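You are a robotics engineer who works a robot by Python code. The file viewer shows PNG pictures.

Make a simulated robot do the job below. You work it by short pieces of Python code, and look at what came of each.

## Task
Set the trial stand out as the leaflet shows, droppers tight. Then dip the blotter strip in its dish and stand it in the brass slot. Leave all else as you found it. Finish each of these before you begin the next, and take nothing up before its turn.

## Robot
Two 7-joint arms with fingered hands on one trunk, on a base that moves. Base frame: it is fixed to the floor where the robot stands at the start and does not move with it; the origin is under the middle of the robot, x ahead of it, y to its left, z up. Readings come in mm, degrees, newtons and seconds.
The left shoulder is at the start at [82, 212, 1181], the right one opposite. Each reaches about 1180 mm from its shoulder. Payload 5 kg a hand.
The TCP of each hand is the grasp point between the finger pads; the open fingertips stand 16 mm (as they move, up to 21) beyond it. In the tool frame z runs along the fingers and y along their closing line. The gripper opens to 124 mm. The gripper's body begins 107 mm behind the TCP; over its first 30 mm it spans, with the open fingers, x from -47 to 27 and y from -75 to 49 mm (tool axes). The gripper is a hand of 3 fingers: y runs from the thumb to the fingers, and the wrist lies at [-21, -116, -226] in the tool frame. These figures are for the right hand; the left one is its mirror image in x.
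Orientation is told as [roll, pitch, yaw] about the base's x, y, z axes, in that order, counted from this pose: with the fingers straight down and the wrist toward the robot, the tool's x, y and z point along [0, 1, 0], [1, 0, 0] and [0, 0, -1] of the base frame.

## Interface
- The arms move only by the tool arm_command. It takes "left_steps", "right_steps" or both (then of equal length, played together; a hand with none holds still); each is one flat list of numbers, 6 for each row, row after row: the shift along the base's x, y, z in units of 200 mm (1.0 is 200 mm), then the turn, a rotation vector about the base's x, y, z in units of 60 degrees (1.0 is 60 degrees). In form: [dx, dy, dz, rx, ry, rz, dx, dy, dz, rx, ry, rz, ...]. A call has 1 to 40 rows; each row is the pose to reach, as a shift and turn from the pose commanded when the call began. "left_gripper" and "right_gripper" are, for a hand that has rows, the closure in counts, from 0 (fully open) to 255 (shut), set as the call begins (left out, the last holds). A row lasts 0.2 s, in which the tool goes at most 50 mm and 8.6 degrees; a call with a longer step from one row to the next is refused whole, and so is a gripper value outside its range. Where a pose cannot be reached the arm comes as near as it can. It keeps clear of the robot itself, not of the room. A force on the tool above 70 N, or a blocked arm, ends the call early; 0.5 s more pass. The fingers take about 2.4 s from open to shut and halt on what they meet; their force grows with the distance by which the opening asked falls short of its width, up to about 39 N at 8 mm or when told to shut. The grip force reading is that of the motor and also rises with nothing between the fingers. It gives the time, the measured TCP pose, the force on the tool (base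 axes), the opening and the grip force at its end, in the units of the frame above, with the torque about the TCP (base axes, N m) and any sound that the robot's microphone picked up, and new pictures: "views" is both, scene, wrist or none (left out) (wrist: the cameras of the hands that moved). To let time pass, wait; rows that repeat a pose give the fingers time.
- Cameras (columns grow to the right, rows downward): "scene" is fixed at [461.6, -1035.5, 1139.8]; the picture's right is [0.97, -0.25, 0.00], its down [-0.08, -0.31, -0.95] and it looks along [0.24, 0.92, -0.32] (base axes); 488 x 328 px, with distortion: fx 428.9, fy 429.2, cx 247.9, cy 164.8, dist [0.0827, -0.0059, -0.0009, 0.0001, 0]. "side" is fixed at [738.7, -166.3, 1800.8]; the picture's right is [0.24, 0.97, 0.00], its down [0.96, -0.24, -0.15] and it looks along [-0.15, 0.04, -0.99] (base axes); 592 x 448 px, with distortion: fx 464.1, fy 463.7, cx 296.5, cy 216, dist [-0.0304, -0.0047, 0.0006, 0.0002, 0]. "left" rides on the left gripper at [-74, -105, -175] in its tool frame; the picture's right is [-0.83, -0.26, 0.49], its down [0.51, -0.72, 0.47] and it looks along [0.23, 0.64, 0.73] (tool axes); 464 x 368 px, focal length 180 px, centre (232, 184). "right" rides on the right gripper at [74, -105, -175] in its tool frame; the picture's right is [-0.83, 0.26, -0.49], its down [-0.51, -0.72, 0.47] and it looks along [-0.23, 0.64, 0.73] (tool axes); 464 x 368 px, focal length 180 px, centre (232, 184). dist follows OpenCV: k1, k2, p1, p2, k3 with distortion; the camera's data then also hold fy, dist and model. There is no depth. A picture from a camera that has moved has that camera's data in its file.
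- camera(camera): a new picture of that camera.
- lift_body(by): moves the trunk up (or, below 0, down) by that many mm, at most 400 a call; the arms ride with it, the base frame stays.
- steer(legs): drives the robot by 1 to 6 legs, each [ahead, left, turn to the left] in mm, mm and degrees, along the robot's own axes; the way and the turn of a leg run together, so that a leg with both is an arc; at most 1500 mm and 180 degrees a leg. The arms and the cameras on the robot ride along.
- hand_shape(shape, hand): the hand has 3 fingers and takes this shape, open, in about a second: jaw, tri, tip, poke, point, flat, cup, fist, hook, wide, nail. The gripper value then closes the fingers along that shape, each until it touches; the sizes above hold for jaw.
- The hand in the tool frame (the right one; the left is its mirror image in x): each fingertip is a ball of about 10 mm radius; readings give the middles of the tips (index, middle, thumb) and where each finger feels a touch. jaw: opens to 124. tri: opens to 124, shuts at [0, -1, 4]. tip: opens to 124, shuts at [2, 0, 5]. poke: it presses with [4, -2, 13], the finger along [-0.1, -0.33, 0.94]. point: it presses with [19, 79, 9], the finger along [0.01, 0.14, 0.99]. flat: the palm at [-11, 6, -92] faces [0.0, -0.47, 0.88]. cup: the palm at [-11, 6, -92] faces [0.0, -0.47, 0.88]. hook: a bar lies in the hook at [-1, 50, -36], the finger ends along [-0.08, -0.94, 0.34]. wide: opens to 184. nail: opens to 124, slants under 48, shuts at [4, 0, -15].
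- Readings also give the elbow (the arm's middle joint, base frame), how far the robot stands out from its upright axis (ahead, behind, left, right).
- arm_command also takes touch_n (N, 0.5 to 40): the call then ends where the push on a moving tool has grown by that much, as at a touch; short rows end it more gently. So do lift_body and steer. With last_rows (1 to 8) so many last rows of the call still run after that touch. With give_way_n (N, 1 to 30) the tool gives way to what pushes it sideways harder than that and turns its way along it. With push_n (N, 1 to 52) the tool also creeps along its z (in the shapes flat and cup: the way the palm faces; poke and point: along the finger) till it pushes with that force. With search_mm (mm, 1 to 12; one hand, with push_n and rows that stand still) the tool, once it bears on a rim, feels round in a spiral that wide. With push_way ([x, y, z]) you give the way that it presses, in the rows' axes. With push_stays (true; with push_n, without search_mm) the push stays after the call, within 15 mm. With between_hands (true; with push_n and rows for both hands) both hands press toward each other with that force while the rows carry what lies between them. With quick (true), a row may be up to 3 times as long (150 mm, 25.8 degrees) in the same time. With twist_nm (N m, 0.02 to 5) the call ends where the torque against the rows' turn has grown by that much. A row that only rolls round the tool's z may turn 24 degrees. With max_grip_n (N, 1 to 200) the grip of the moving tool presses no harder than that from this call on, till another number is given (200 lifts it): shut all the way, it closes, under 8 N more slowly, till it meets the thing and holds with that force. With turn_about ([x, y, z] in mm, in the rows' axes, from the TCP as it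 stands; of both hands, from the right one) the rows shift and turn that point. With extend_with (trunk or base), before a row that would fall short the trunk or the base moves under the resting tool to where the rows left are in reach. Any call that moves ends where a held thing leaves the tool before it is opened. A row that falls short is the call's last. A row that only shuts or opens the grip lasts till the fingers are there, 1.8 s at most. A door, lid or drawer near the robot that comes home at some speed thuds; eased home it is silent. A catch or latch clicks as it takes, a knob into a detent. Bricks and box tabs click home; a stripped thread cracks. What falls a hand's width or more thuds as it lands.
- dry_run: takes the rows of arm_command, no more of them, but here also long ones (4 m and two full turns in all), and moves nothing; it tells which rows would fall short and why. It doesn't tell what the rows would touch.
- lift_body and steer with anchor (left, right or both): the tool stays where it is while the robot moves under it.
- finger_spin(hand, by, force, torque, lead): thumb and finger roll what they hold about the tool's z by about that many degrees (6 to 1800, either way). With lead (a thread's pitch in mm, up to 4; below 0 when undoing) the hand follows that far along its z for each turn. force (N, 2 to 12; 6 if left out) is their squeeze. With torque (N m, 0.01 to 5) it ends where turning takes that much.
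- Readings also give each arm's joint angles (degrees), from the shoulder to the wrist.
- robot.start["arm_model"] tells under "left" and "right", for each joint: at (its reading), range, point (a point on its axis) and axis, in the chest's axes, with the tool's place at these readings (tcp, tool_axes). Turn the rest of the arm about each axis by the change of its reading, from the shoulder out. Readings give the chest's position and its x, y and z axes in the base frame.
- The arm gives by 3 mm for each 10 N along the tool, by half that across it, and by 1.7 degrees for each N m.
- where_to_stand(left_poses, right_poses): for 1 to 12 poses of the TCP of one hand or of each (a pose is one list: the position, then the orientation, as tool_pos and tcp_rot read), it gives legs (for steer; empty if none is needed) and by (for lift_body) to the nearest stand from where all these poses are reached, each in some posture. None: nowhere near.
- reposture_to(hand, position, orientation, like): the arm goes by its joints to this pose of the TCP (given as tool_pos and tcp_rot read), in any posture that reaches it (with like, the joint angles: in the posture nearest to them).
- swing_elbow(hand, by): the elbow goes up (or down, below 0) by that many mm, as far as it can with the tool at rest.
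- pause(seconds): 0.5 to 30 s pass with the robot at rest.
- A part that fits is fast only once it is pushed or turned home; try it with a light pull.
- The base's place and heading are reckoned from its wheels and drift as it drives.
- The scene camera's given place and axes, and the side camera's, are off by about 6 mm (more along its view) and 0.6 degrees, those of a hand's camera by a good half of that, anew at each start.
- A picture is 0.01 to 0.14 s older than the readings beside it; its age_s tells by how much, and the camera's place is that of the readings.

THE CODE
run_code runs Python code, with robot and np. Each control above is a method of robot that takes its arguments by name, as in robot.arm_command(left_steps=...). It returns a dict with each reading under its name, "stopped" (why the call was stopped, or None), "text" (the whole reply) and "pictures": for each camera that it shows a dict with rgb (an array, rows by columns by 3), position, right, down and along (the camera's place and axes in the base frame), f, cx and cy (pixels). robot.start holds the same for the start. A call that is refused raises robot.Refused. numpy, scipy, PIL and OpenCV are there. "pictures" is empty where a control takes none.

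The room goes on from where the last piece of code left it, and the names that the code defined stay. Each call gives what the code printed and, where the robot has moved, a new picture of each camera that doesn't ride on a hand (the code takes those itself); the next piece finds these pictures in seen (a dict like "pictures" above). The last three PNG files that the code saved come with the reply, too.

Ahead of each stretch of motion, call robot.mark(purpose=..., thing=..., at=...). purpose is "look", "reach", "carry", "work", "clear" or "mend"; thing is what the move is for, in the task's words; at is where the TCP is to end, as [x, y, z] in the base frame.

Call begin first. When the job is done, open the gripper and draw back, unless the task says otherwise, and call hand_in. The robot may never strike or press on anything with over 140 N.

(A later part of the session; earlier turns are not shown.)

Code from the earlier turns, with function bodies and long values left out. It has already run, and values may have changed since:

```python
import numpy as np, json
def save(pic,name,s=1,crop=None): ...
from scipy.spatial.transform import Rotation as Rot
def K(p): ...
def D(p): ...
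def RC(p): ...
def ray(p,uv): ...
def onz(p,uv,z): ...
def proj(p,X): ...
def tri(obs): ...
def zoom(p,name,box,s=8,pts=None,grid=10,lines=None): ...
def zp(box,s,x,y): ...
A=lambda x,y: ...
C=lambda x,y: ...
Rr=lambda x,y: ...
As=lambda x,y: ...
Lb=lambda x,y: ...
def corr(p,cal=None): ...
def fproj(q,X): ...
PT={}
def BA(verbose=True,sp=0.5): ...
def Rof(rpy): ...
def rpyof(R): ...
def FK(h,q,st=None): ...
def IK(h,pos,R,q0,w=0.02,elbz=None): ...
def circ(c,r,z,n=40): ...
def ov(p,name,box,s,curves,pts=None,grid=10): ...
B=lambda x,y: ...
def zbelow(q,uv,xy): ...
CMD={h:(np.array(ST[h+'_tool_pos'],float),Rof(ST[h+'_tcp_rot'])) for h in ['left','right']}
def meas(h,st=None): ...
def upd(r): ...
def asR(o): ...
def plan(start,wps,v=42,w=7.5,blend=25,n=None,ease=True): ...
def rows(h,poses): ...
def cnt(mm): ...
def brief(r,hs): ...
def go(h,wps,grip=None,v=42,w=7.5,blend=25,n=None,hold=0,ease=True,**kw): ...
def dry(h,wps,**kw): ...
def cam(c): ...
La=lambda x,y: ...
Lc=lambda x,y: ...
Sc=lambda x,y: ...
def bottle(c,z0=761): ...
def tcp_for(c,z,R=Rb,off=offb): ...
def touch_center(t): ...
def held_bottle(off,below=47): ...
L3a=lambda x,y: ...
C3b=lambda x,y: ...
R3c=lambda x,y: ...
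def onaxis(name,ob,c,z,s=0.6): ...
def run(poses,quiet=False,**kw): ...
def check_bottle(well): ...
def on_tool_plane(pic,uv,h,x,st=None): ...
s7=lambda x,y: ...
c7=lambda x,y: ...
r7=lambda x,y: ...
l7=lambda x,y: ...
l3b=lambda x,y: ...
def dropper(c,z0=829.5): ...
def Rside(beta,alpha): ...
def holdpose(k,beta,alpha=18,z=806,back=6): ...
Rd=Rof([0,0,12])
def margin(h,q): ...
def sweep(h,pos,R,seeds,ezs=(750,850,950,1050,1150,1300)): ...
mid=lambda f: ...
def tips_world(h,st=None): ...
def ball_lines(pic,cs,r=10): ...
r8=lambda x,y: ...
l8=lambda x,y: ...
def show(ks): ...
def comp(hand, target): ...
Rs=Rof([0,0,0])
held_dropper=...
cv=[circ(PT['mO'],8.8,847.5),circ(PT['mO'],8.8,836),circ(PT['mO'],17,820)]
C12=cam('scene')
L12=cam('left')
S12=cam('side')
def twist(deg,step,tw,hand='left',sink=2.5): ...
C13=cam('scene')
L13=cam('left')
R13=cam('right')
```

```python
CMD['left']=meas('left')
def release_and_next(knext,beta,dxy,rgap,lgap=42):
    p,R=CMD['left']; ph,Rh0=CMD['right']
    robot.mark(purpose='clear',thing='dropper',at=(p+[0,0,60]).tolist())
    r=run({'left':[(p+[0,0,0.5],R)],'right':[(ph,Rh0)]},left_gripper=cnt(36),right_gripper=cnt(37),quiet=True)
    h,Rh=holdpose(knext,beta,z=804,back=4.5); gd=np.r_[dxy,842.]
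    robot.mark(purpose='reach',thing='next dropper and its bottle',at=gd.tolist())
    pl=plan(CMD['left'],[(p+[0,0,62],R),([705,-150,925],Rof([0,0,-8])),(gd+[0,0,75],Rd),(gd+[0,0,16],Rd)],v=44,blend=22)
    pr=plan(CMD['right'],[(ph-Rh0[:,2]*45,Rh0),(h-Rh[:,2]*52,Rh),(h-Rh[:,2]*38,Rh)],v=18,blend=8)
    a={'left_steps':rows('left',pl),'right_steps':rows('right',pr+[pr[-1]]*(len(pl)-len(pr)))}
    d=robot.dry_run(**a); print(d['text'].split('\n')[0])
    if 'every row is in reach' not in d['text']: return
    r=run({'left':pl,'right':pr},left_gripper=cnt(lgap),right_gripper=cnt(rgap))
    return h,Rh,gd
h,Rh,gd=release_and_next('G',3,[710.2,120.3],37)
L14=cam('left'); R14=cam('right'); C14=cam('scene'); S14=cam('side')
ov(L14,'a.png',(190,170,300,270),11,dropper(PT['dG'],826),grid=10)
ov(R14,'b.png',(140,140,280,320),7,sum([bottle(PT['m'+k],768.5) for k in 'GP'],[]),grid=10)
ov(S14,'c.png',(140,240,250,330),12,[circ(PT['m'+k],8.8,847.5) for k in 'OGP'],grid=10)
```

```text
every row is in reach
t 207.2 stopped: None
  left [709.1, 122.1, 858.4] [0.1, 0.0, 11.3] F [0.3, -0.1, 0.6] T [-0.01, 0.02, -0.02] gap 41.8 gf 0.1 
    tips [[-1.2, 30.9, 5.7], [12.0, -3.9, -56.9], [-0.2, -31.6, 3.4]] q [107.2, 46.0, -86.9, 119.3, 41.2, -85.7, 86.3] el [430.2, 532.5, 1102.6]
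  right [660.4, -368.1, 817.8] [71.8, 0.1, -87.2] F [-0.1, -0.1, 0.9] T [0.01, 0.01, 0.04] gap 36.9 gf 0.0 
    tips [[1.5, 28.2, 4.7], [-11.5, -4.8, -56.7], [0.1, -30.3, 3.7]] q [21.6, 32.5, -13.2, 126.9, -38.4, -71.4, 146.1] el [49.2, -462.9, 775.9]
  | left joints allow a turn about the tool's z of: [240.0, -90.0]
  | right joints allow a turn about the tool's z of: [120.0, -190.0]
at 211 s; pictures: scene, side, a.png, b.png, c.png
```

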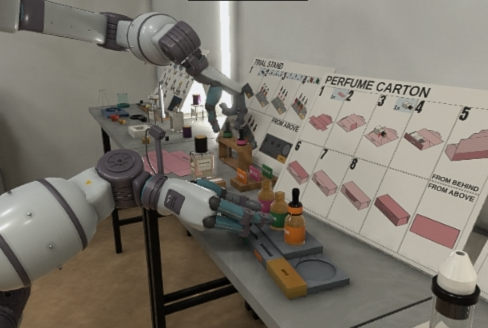

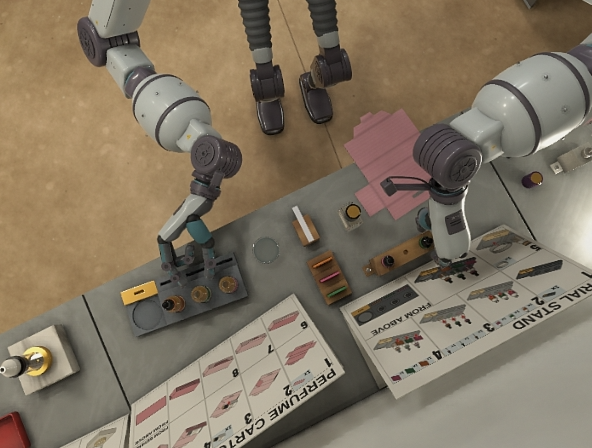

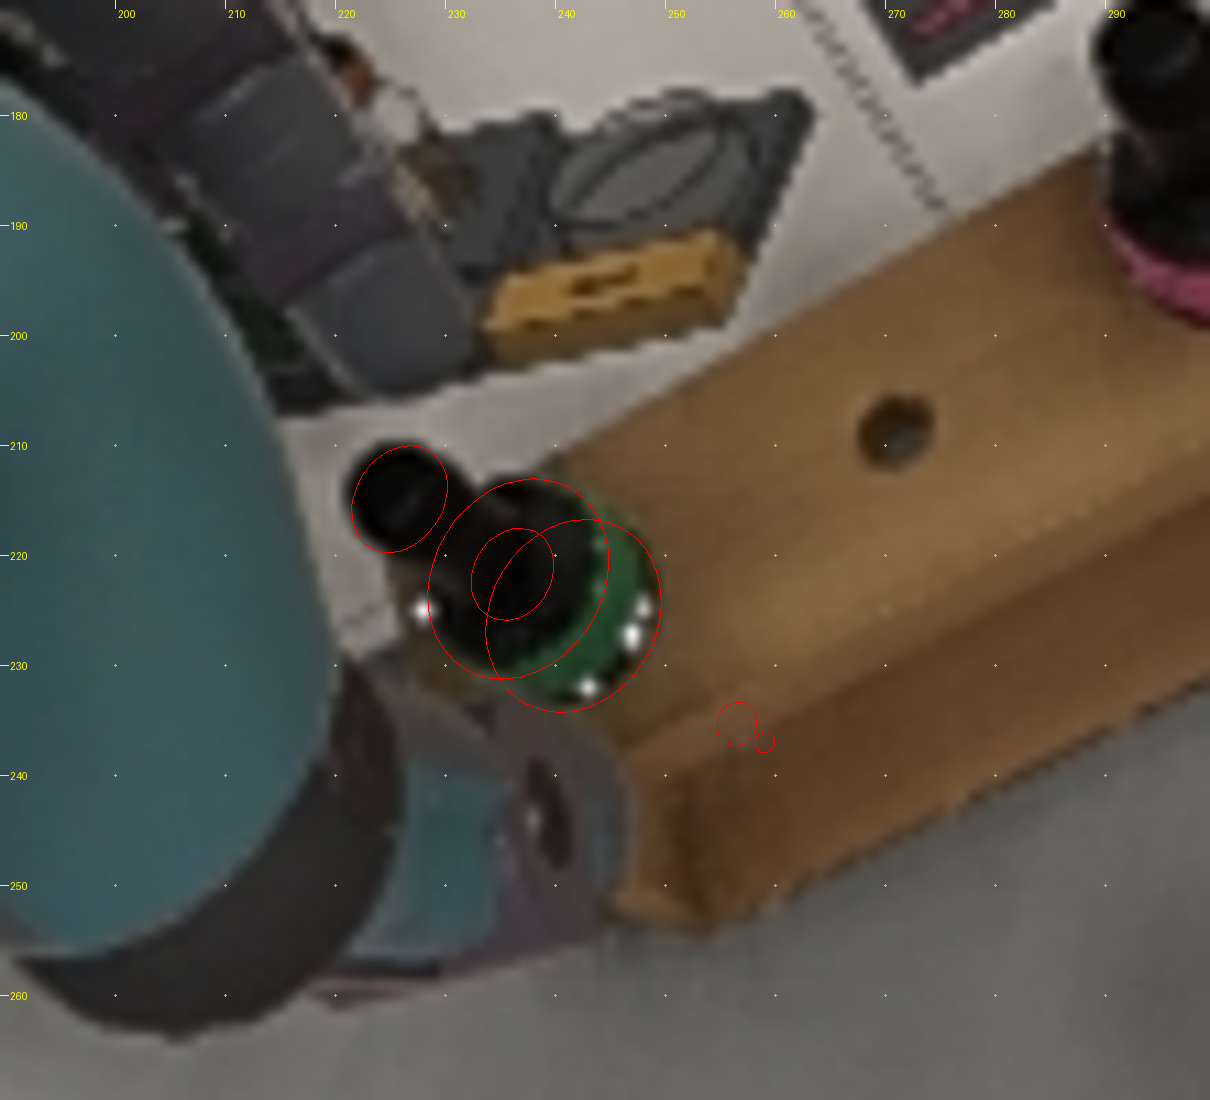

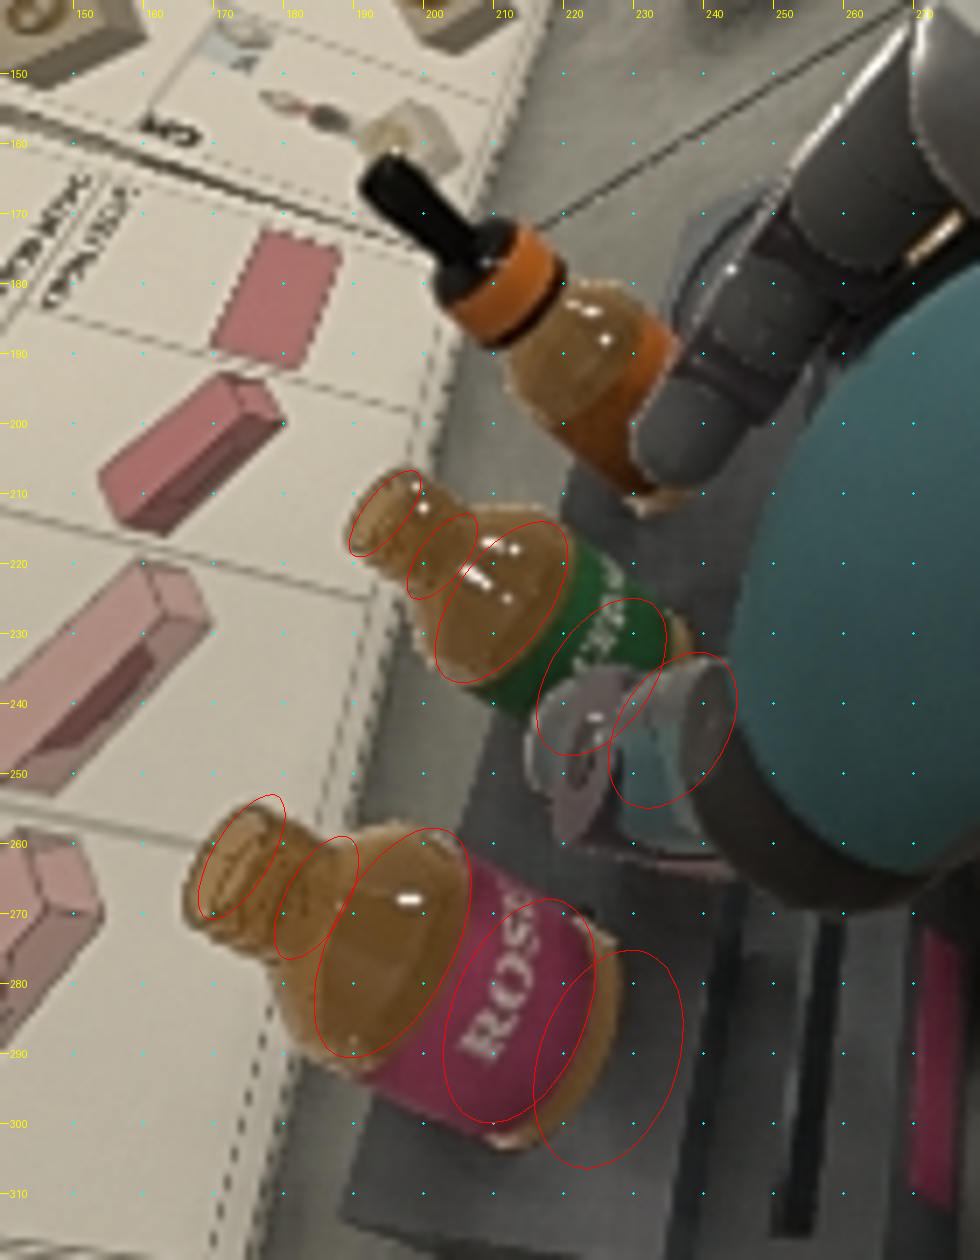

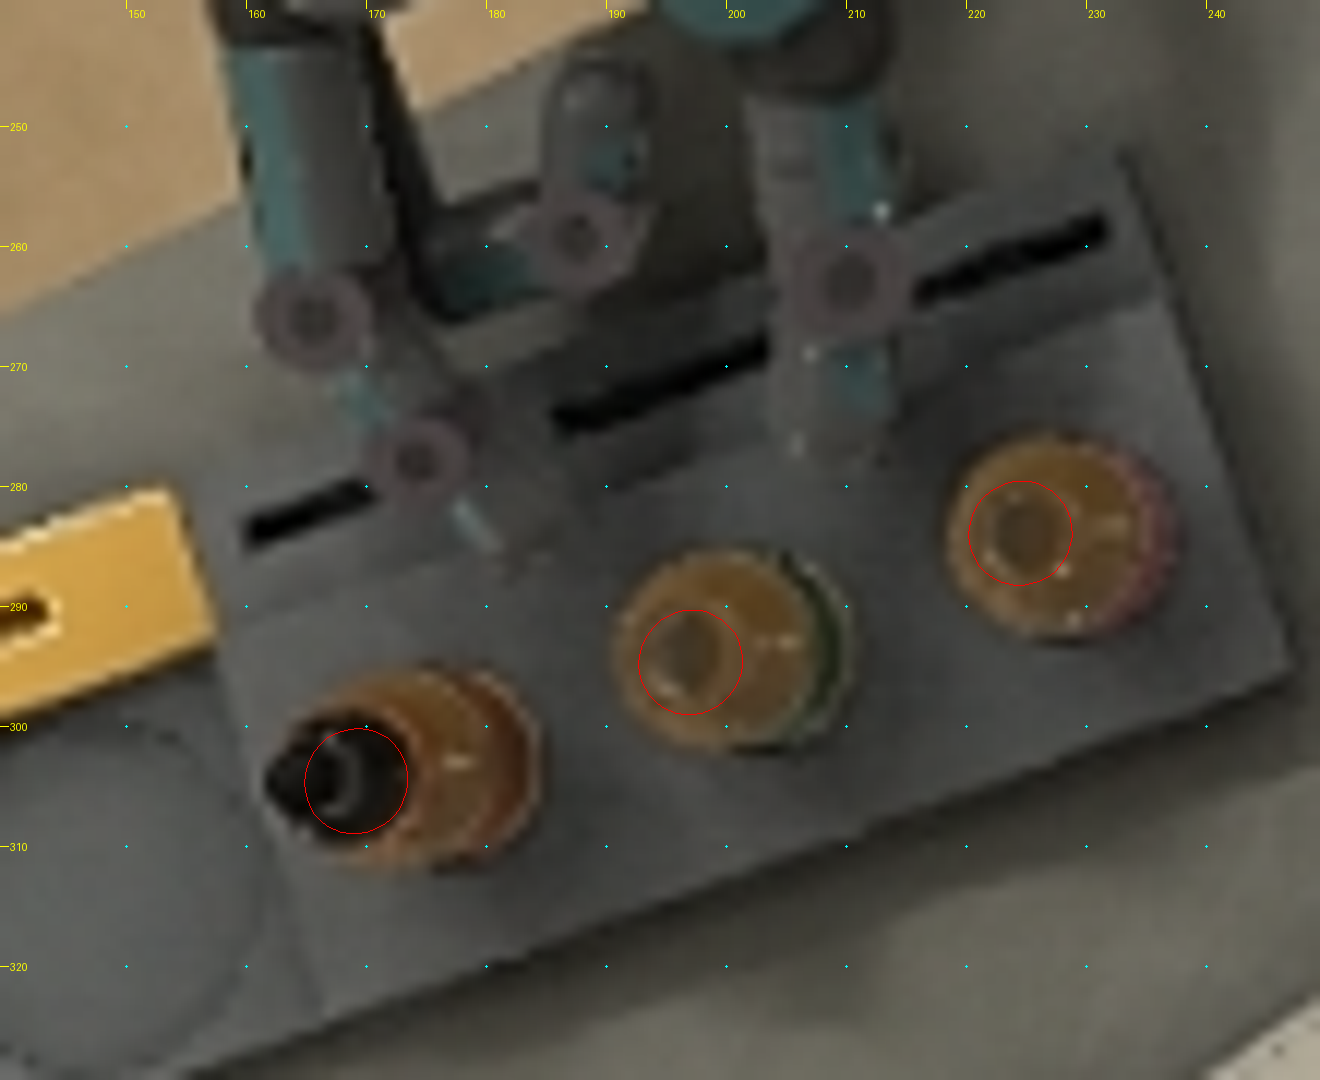

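```python
PT['mG']=np.array([700.4,-365.3,847.3])
h,Rh=holdpose('G',3,z=803.5,back=4.0)
gd=np.array([710.0,121.2,842.])
robot.mark(purpose='reach',thing='green dropper and green bottle',at=gd.tolist())
pr=plan(CMD['right'],[(comp('right',h),Rh)],n=5); pl=plan(CMD['left'],[(comp('left',gd),Rd)],n=5)
r=run({'left':pl,'right':pr},touch_n=6)
if not r['stopped']:
    r=run({'right':[CMD['right']],'left':[CMD['left']]},right_gripper=255,left_gripper=255,max_grip_n=10)
L15=cam('left'); R15=cam('right'); S15=cam('side')
ov(L15,'a.png',(190,170,300,270),9,dropper(PT['dG'],826),grid=0)
ov(R15,'b.png',(140,140,280,320),7,sum([bottle(PT['m'+k],768.5) for k in 'GP'],[]),grid=10)
ov(S15,'c.png',(140,240,250,330),12,[circ(PT['m'+k],8.8,847.5) for k in 'OGP'],grid=10)
```

```text
t 213.6 stopped: None
  left [709.9, 120.3, 839.9] [0.1, 0.0, 11.3] F [0.1, 0.4, -0.4] T [-0.02, 0.01, -0.03] gap 41.8 gf 0.0 
    tips [[-1.2, 30.9, 5.7], [12.0, -3.9, -56.9], [-0.2, -31.6, 3.4]] q [105.8, 45.7, -87.3, 118.7, 39.7, -85.0, 86.6] el [429.6, 528.2, 1089.5]
  right [697.4, -364.4, 804.4] [71.8, 0.1, -87.2] F [-0.1, -1.5, 0.3] T [0.05, -0.01, 0.02] gap 36.8 gf 0.0 
    tips [[1.5, 28.2, 4.7], [-11.5, -4.8, -56.7], [0.1, -29.0, 4.0]] q [25.9, 30.7, -14.4, 121.8, -38.5, -69.7, 145.8] el [78.0, -446.9, 766.6]
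  | right_touch: [-, -, [0.8, -45.7, -7.7]]
  | left joints allow a turn about the tool's z of: [240.0, -90.0]
  | right joints allow a turn about the tool's z of: [130.0, -190.0]
t 215.5 stopped: None
  right [697.5, -364.2, 804.1] [71.8, 0.1, -87.2] F [0.4, 0.7, -0.2] T [0.0, 0.0, -0.02] gap 32.4 gf 9.8 
    tips [[2.1, 24.0, 4.2], [-12.0, -4.0, -67.5], [0.9, -25.7, 2.8]] q [25.9, 30.6, -14.5, 121.8, -38.5, -69.7, 145.8] el [78.0, -446.9, 766.6]
  left [711.3, 121.9, 842.3] [0.1, -0.1, 11.3] F [2.1, 1.2, 2.4] T [0.02, -0.09, 0.04] gap 20.4 gf 10.1 
    tips [[-2.2, 18.5, 5.4], [12.0, -3.5, -60.2], [-0.6, -20.7, 3.5]] q [105.9, 45.8, -87.2, 118.7, 39.6, -85.0, 86.6] el [429.2, 530.8, 1091.8]
  | left_mean force: [0.46, -0.08, 0.81]
  | left_touch: [[-1.0, 12.9, 7.7], -, [0.3, -12.0, 2.7]]
  | right_mean force: [0.07, -0.41, 0.15]
  | right_touch: [[2.2, 16.3, 5.5], -, [0.5, -16.0, 1.4]]
  | left joints allow a turn about the tool's z of: [240.0, -90.0]
  | right joints allow a turn about the tool's z of: [130.0, -190.0]
at 218 s; pictures: scene, side, a.png, b.png, c.png
```

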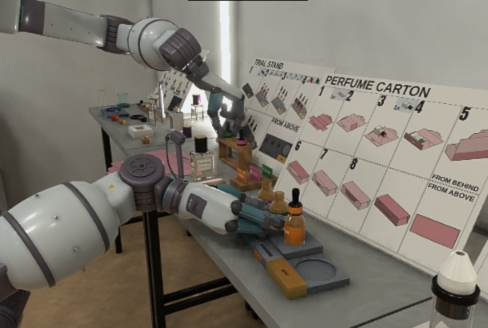

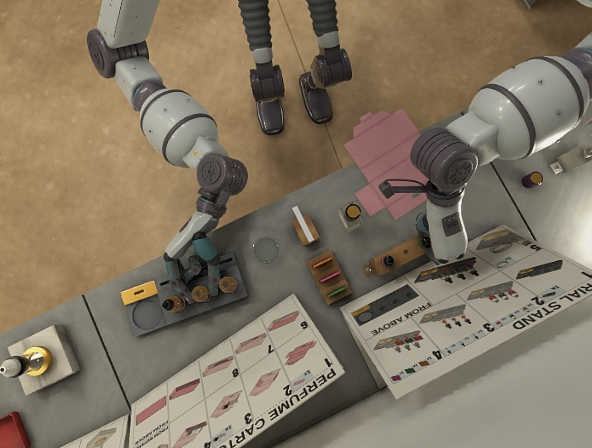

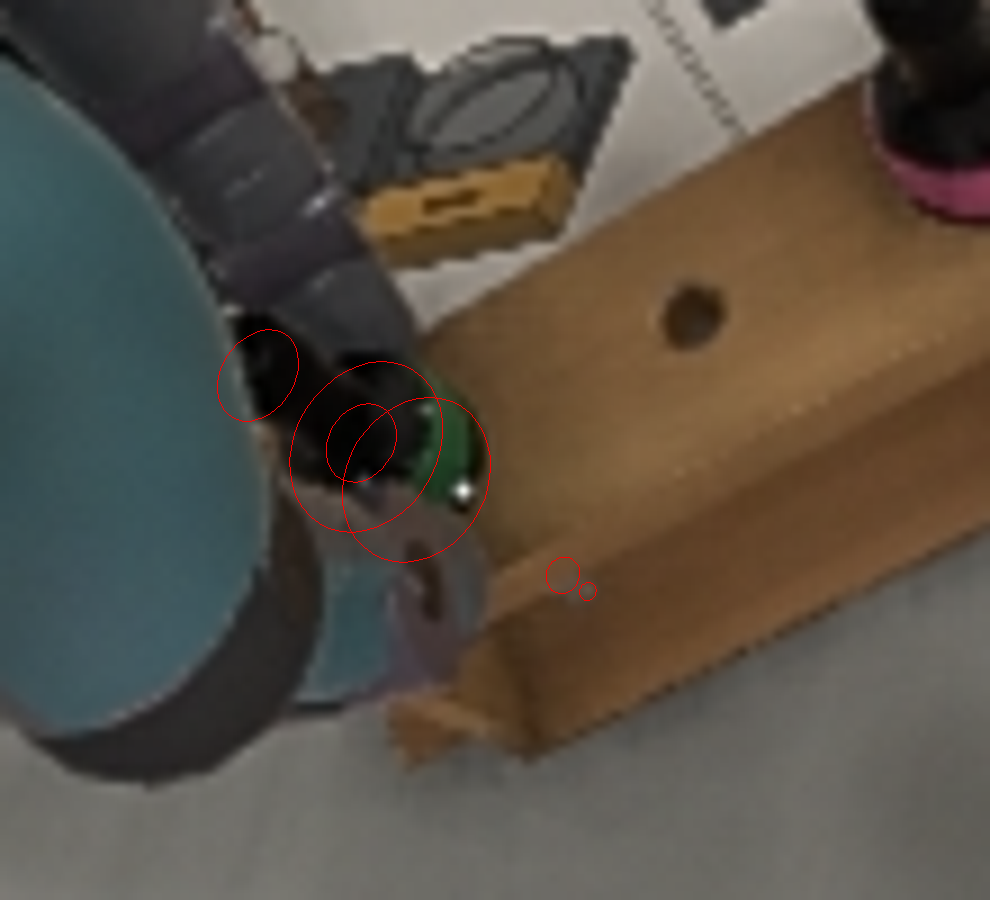

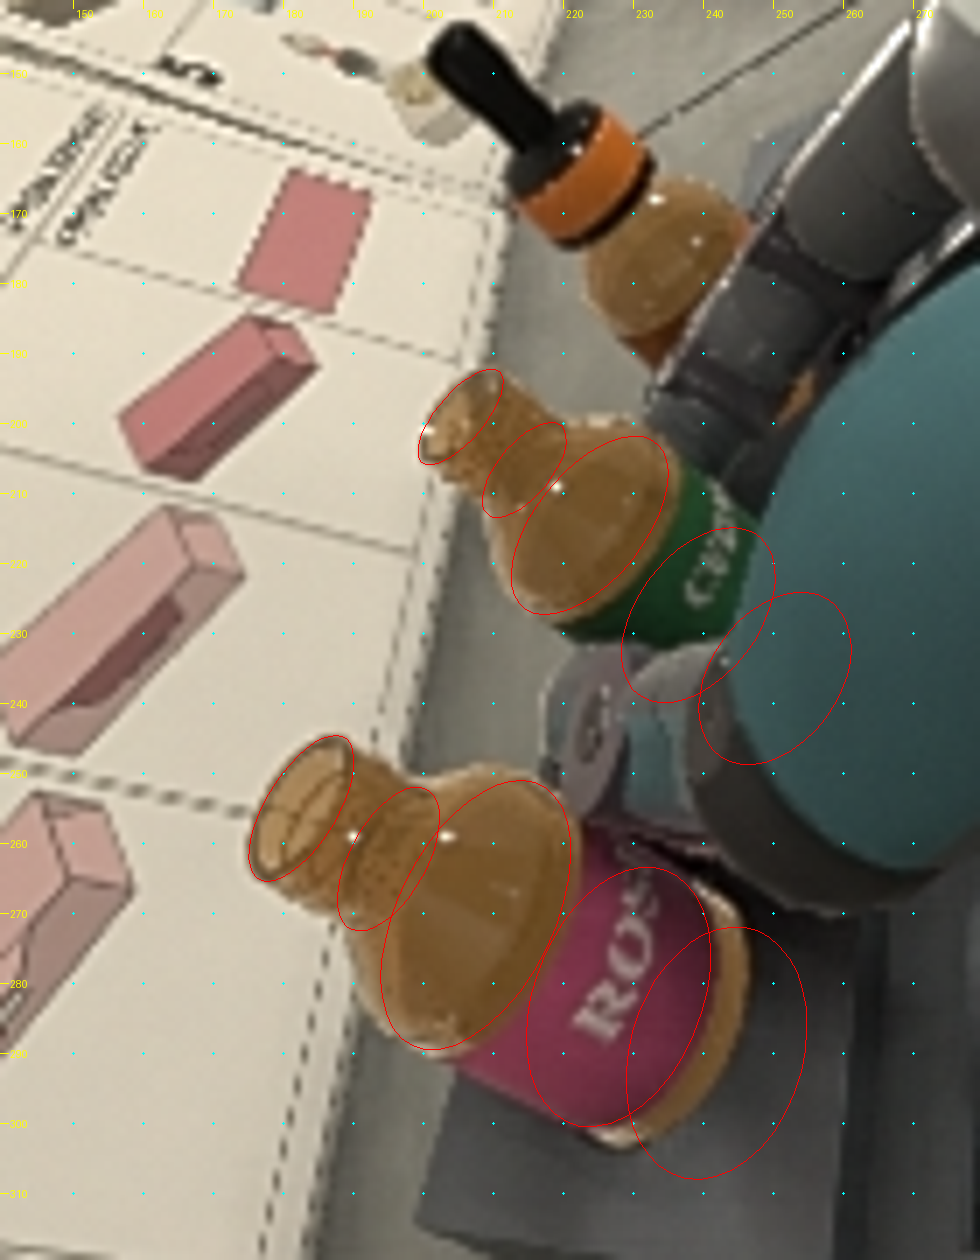

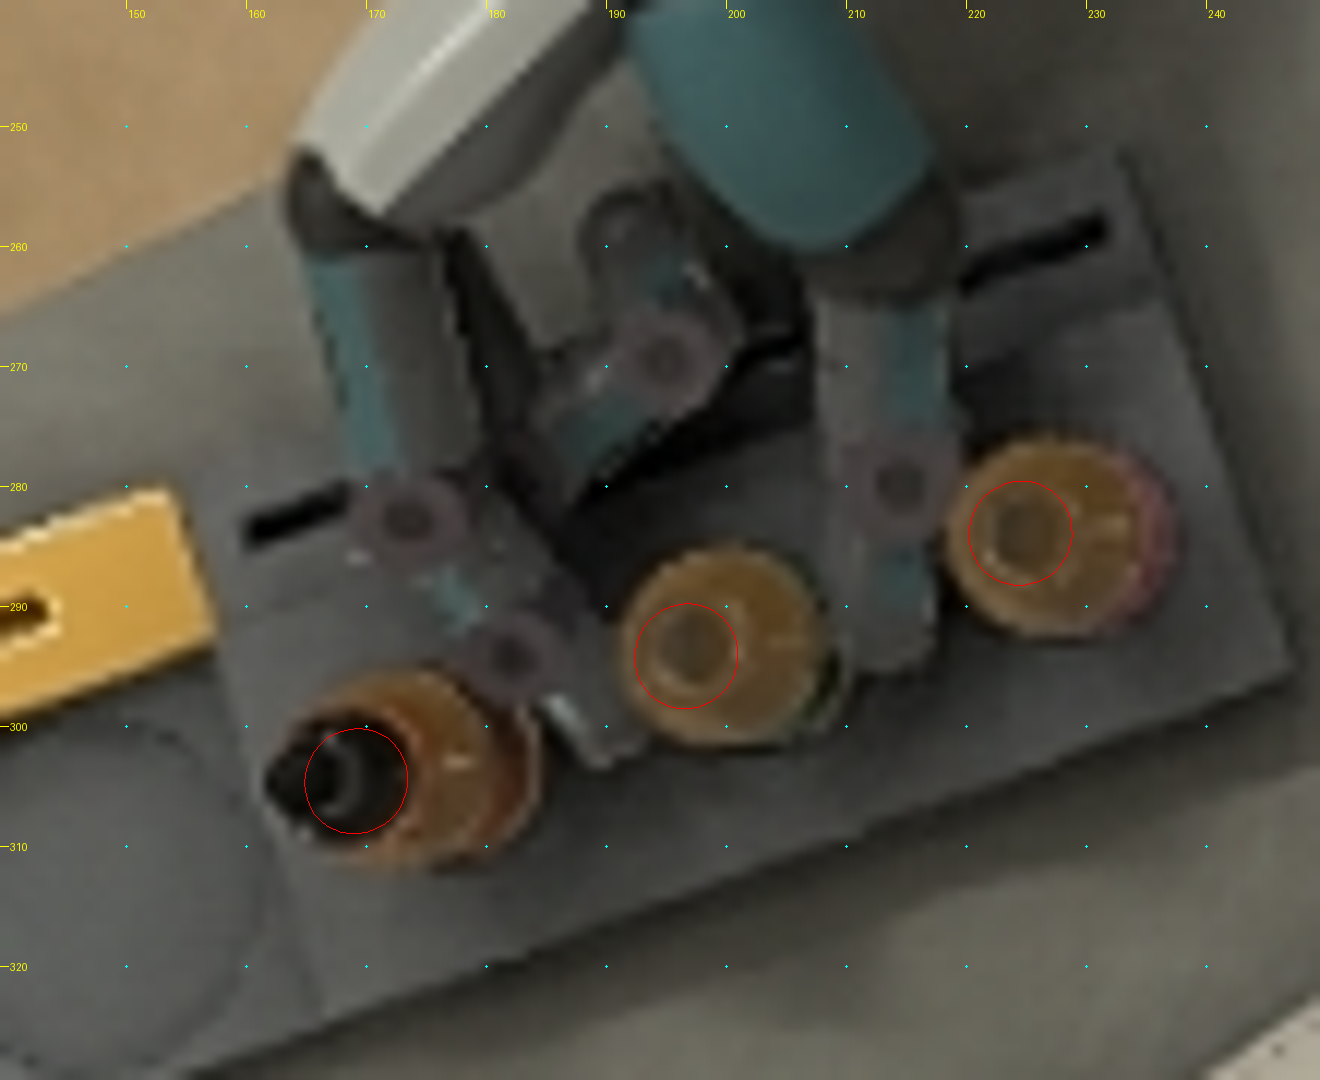

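```python
def carry_dropper(k,name,mouth):
    p=CMD['left'][0]
    t=np.array([mouth[0],mouth[1]+0.3,932.])
    wl=[(p+[0,0,75],Rd),(p+[-12,-5,125],Rd),([697,-170,968],Rof([0,0,5])),(t+[0,0,28],Rs),(t,Rs)]
    robot.mark(purpose='carry',thing=name+' dropper',at=[t[0],t[1],853])
    r=go('left',wl,v=40,blend=18,hold=1)
    L=cam('left'); R=cam('right'); C=cam('scene')
    cv=held_dropper((-0.8,0.0))+[circ(mouth,8.8,847.4)]
    ov(L,'a.png',(200,180,300,270),10,cv,grid=10)
    ov(R,'b.png',(120,130,240,240),11,cv,grid=10)
    u,v=proj(corr(C),np.r_[mouth[:2],847])[0].astype(int); ov(C,'c.png',(u-35,v-70,u+35,v+25),13,cv,grid=10)
    return L,R,C
L16,R16,C16=carry_dropper('G','green',np.array([699.8,-364.4,847.4]))
```

```text
t 223.4 stopped: None
  left [699.4, -364.5, 932.4] [0.1, 0.1, -0.4] F [0.0, 0.4, 0.8] T [-0.01, 0.01, 0.01] gap 17.6 gf 10.0 
    tips [[-2.9, 16.7, 4.7], [12.0, -1.5, -71.6], [-0.6, -20.7, 3.5]] q [117.6, -9.3, -89.8, 80.6, 49.8, -90.0, 89.4] el [547.4, 98.6, 1159.5]
  | left_touch: [[-1.4, 10.9, 4.9], -, [0.2, -13.0, 2.7]]
  | right_touch: [[2.0, 16.4, 5.6], -, [-0.7, -16.1, 1.7]]
  | left joints allow a turn about the tool's z of: [150.0, -50.0]
at 226 s; pictures: scene, side, a.png, b.png, c.png
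```

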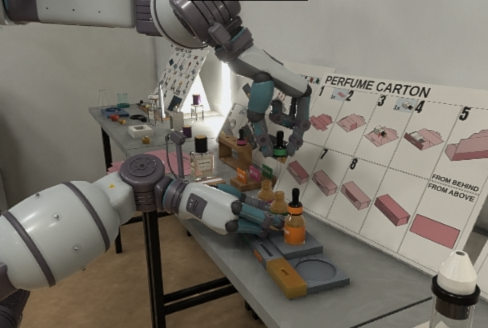

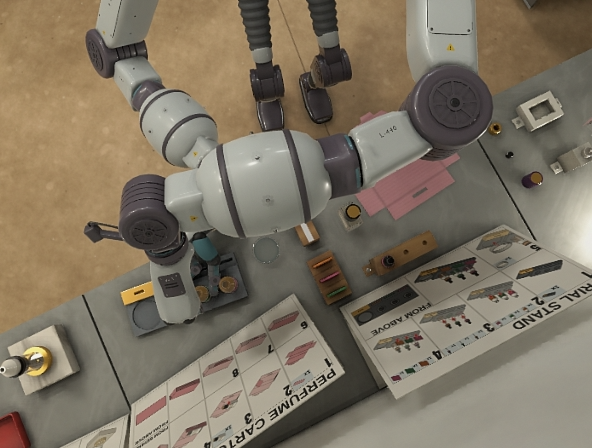

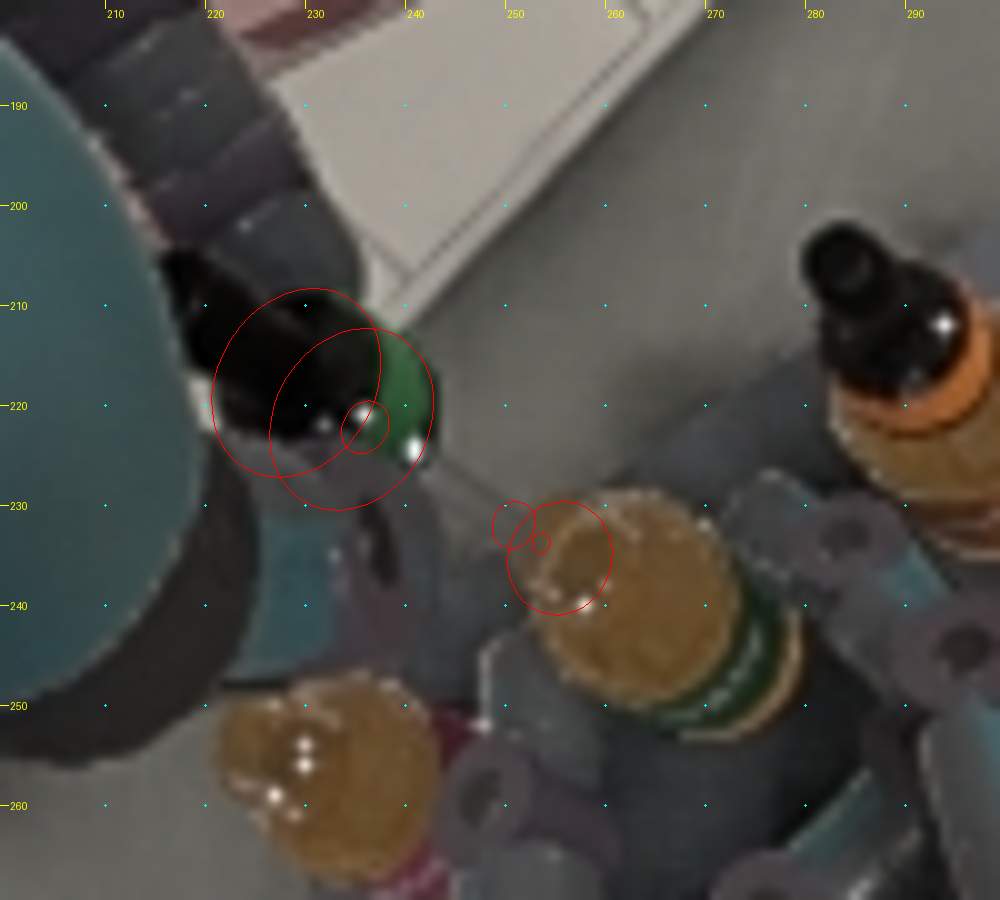

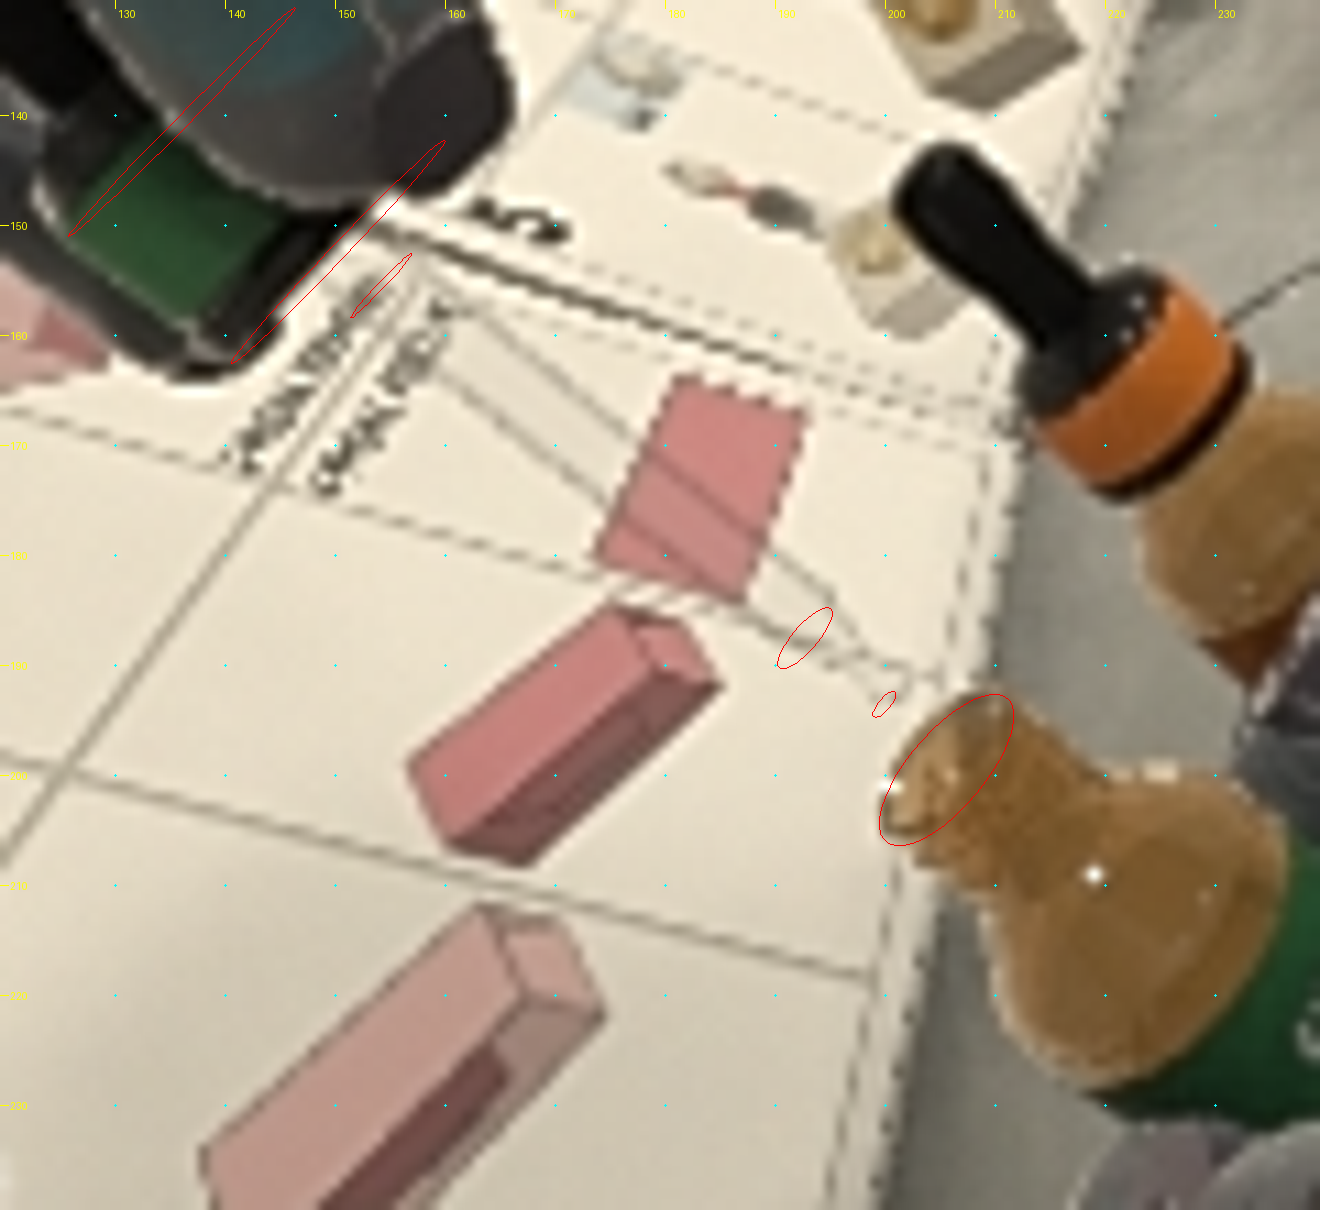

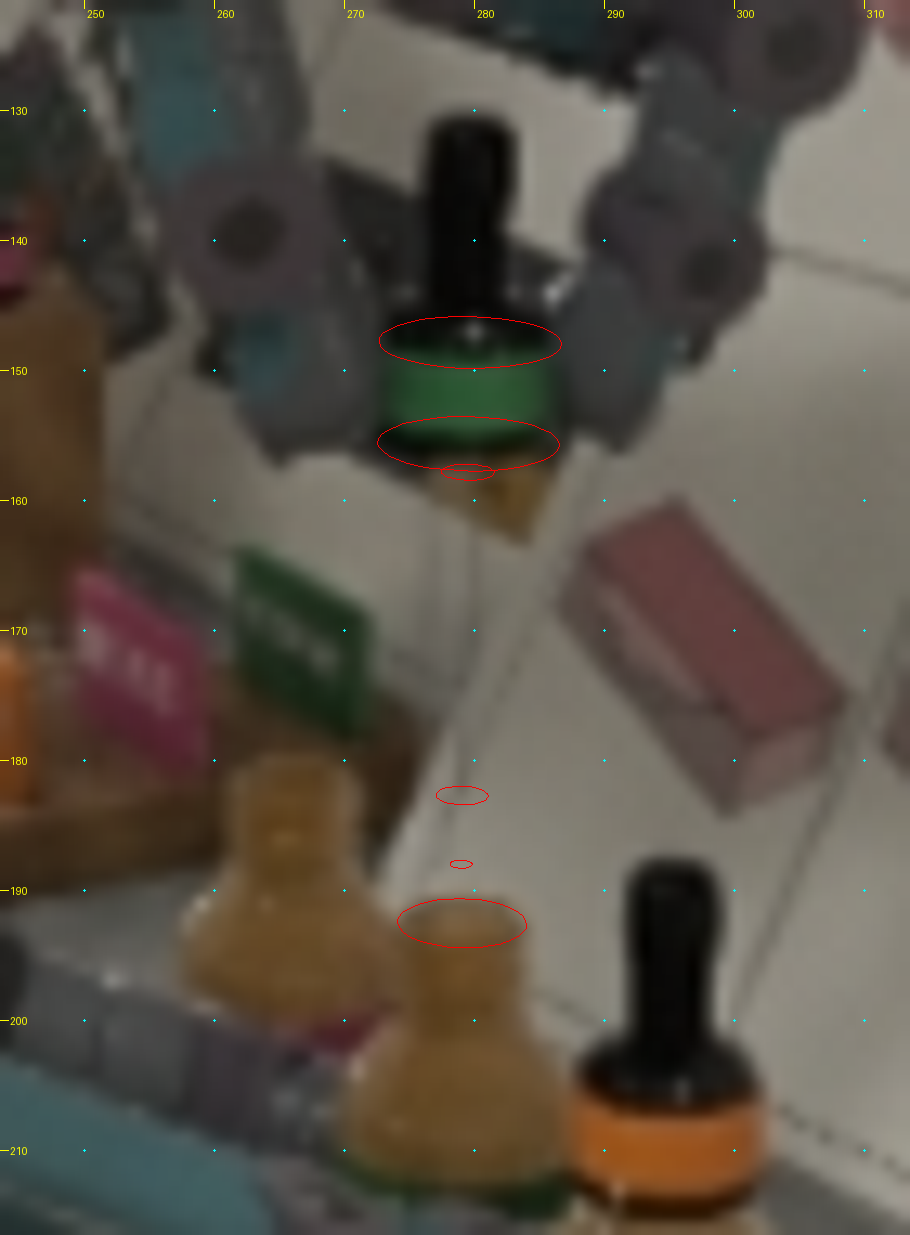

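```python
def insert_dropper(xy):
    p=comp('left',[xy[0],xy[1],868])
    r=go('left',[(p,Rs)],v=20,quiet=True); print('mid',r['left_tool_pos'])
    p=comp('left',[xy[0],xy[1],866])
    r=go('left',[(p,Rs),([p[0],p[1],848],Rs)],n=7,blend=.5,ease=False,touch_n=3)
    return r
def look_collar(mouth):
    R=cam('right'); C=cam('scene'); cv=[circ(mouth,8.8,847.5),circ(mouth,12,834),circ(mouth,17,820)]
    ov(R,'b.png',(150,150,260,250),9,cv,grid=10)
    u,v=proj(corr(C),np.r_[mouth[:2],847])[0].astype(int); ov(C,'c.png',(u-35,v-35,u+35,v+45),12,cv,grid=10)
r=insert_dropper([700.2,-364.1]); look_collar([700,-364.7])
```

```text
mid [700.4, -363.6, 869.3]
t 234.0 stopped: stopped in row 3 (left hand): the force on the tool changed by as much as was asked; the commanded pose now lies on the row's line, as far along as the tool got
  left [701.2, -363.5, 868.2] [0.1, 0.1, -0.4] F [0.5, 0.6, 2.3] T [-0.02, -0.03, -0.01] gap 0.0 gf 7.5 
    tips [[-4.0, 5.9, 4.8], [12.1, -2.9, -70.4], [-0.3, -8.9, 2.7]] q [113.9, -9.4, -93.1, 79.5, 46.5, -86.9, 91.1] el [543.5, 98.1, 1122.0]
  | right_touch: [[2.2, 16.5, 4.1], -, [0.3, -15.6, 2.2]]
  | left joints allow a turn about the tool's z of: [150.0, -50.0]
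  | stopped in row 3 (left hand): the force on the tool changed by as much as was asked; the commanded pose now lies on the row's line, as far along as the tool got
at 236 s; pictures: scene, side, b.png, c.png
```

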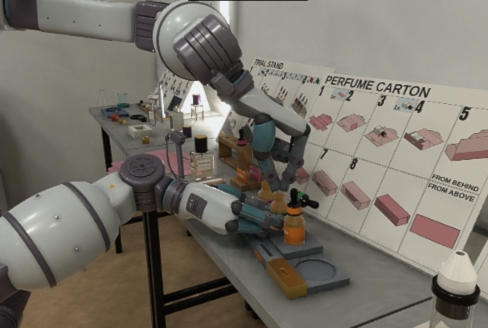

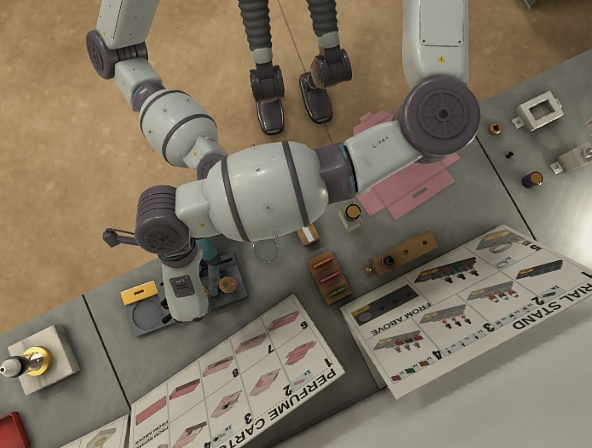

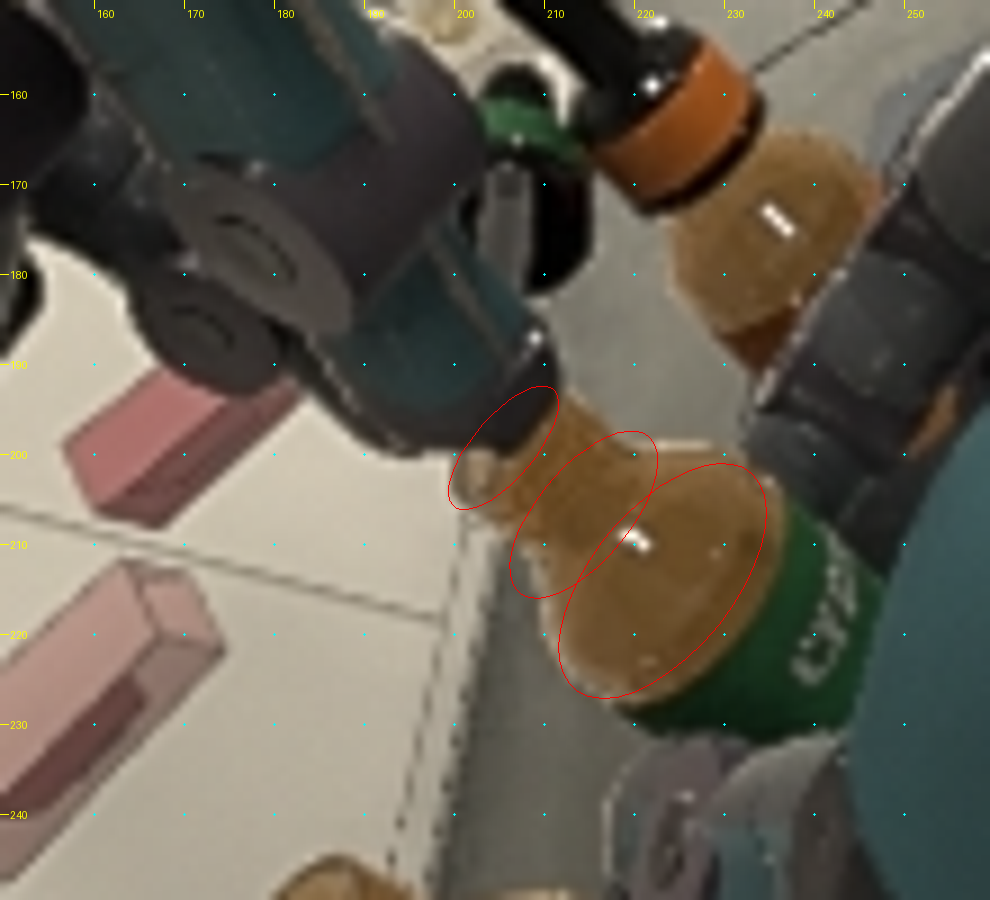

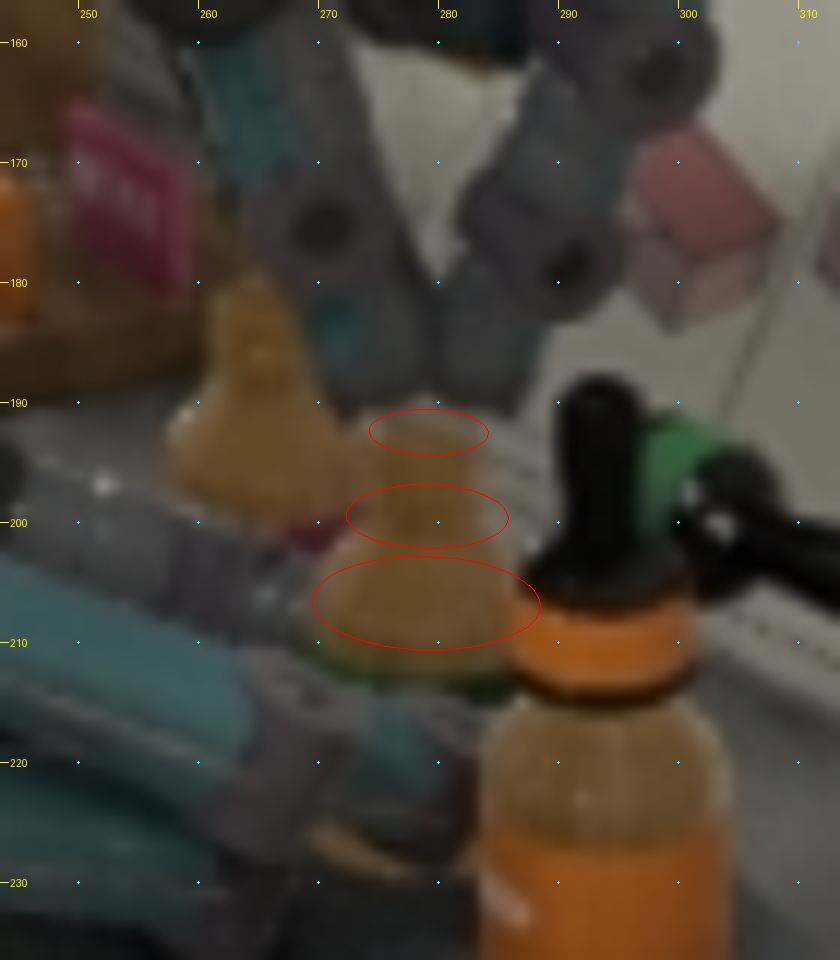

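```python
L17=cam('left'); R17=cam('right'); C17=cam('scene'); S17=cam('side')
zoom(L17,'a.png',(190,130,330,270),9)
zoom(S17,'b.png',(150,265,240,345),14)
zoom(C17,'c.png',(255,170,335,230),16)
```

```text
at 243 s; pictures: a.png, b.png, c.png
```

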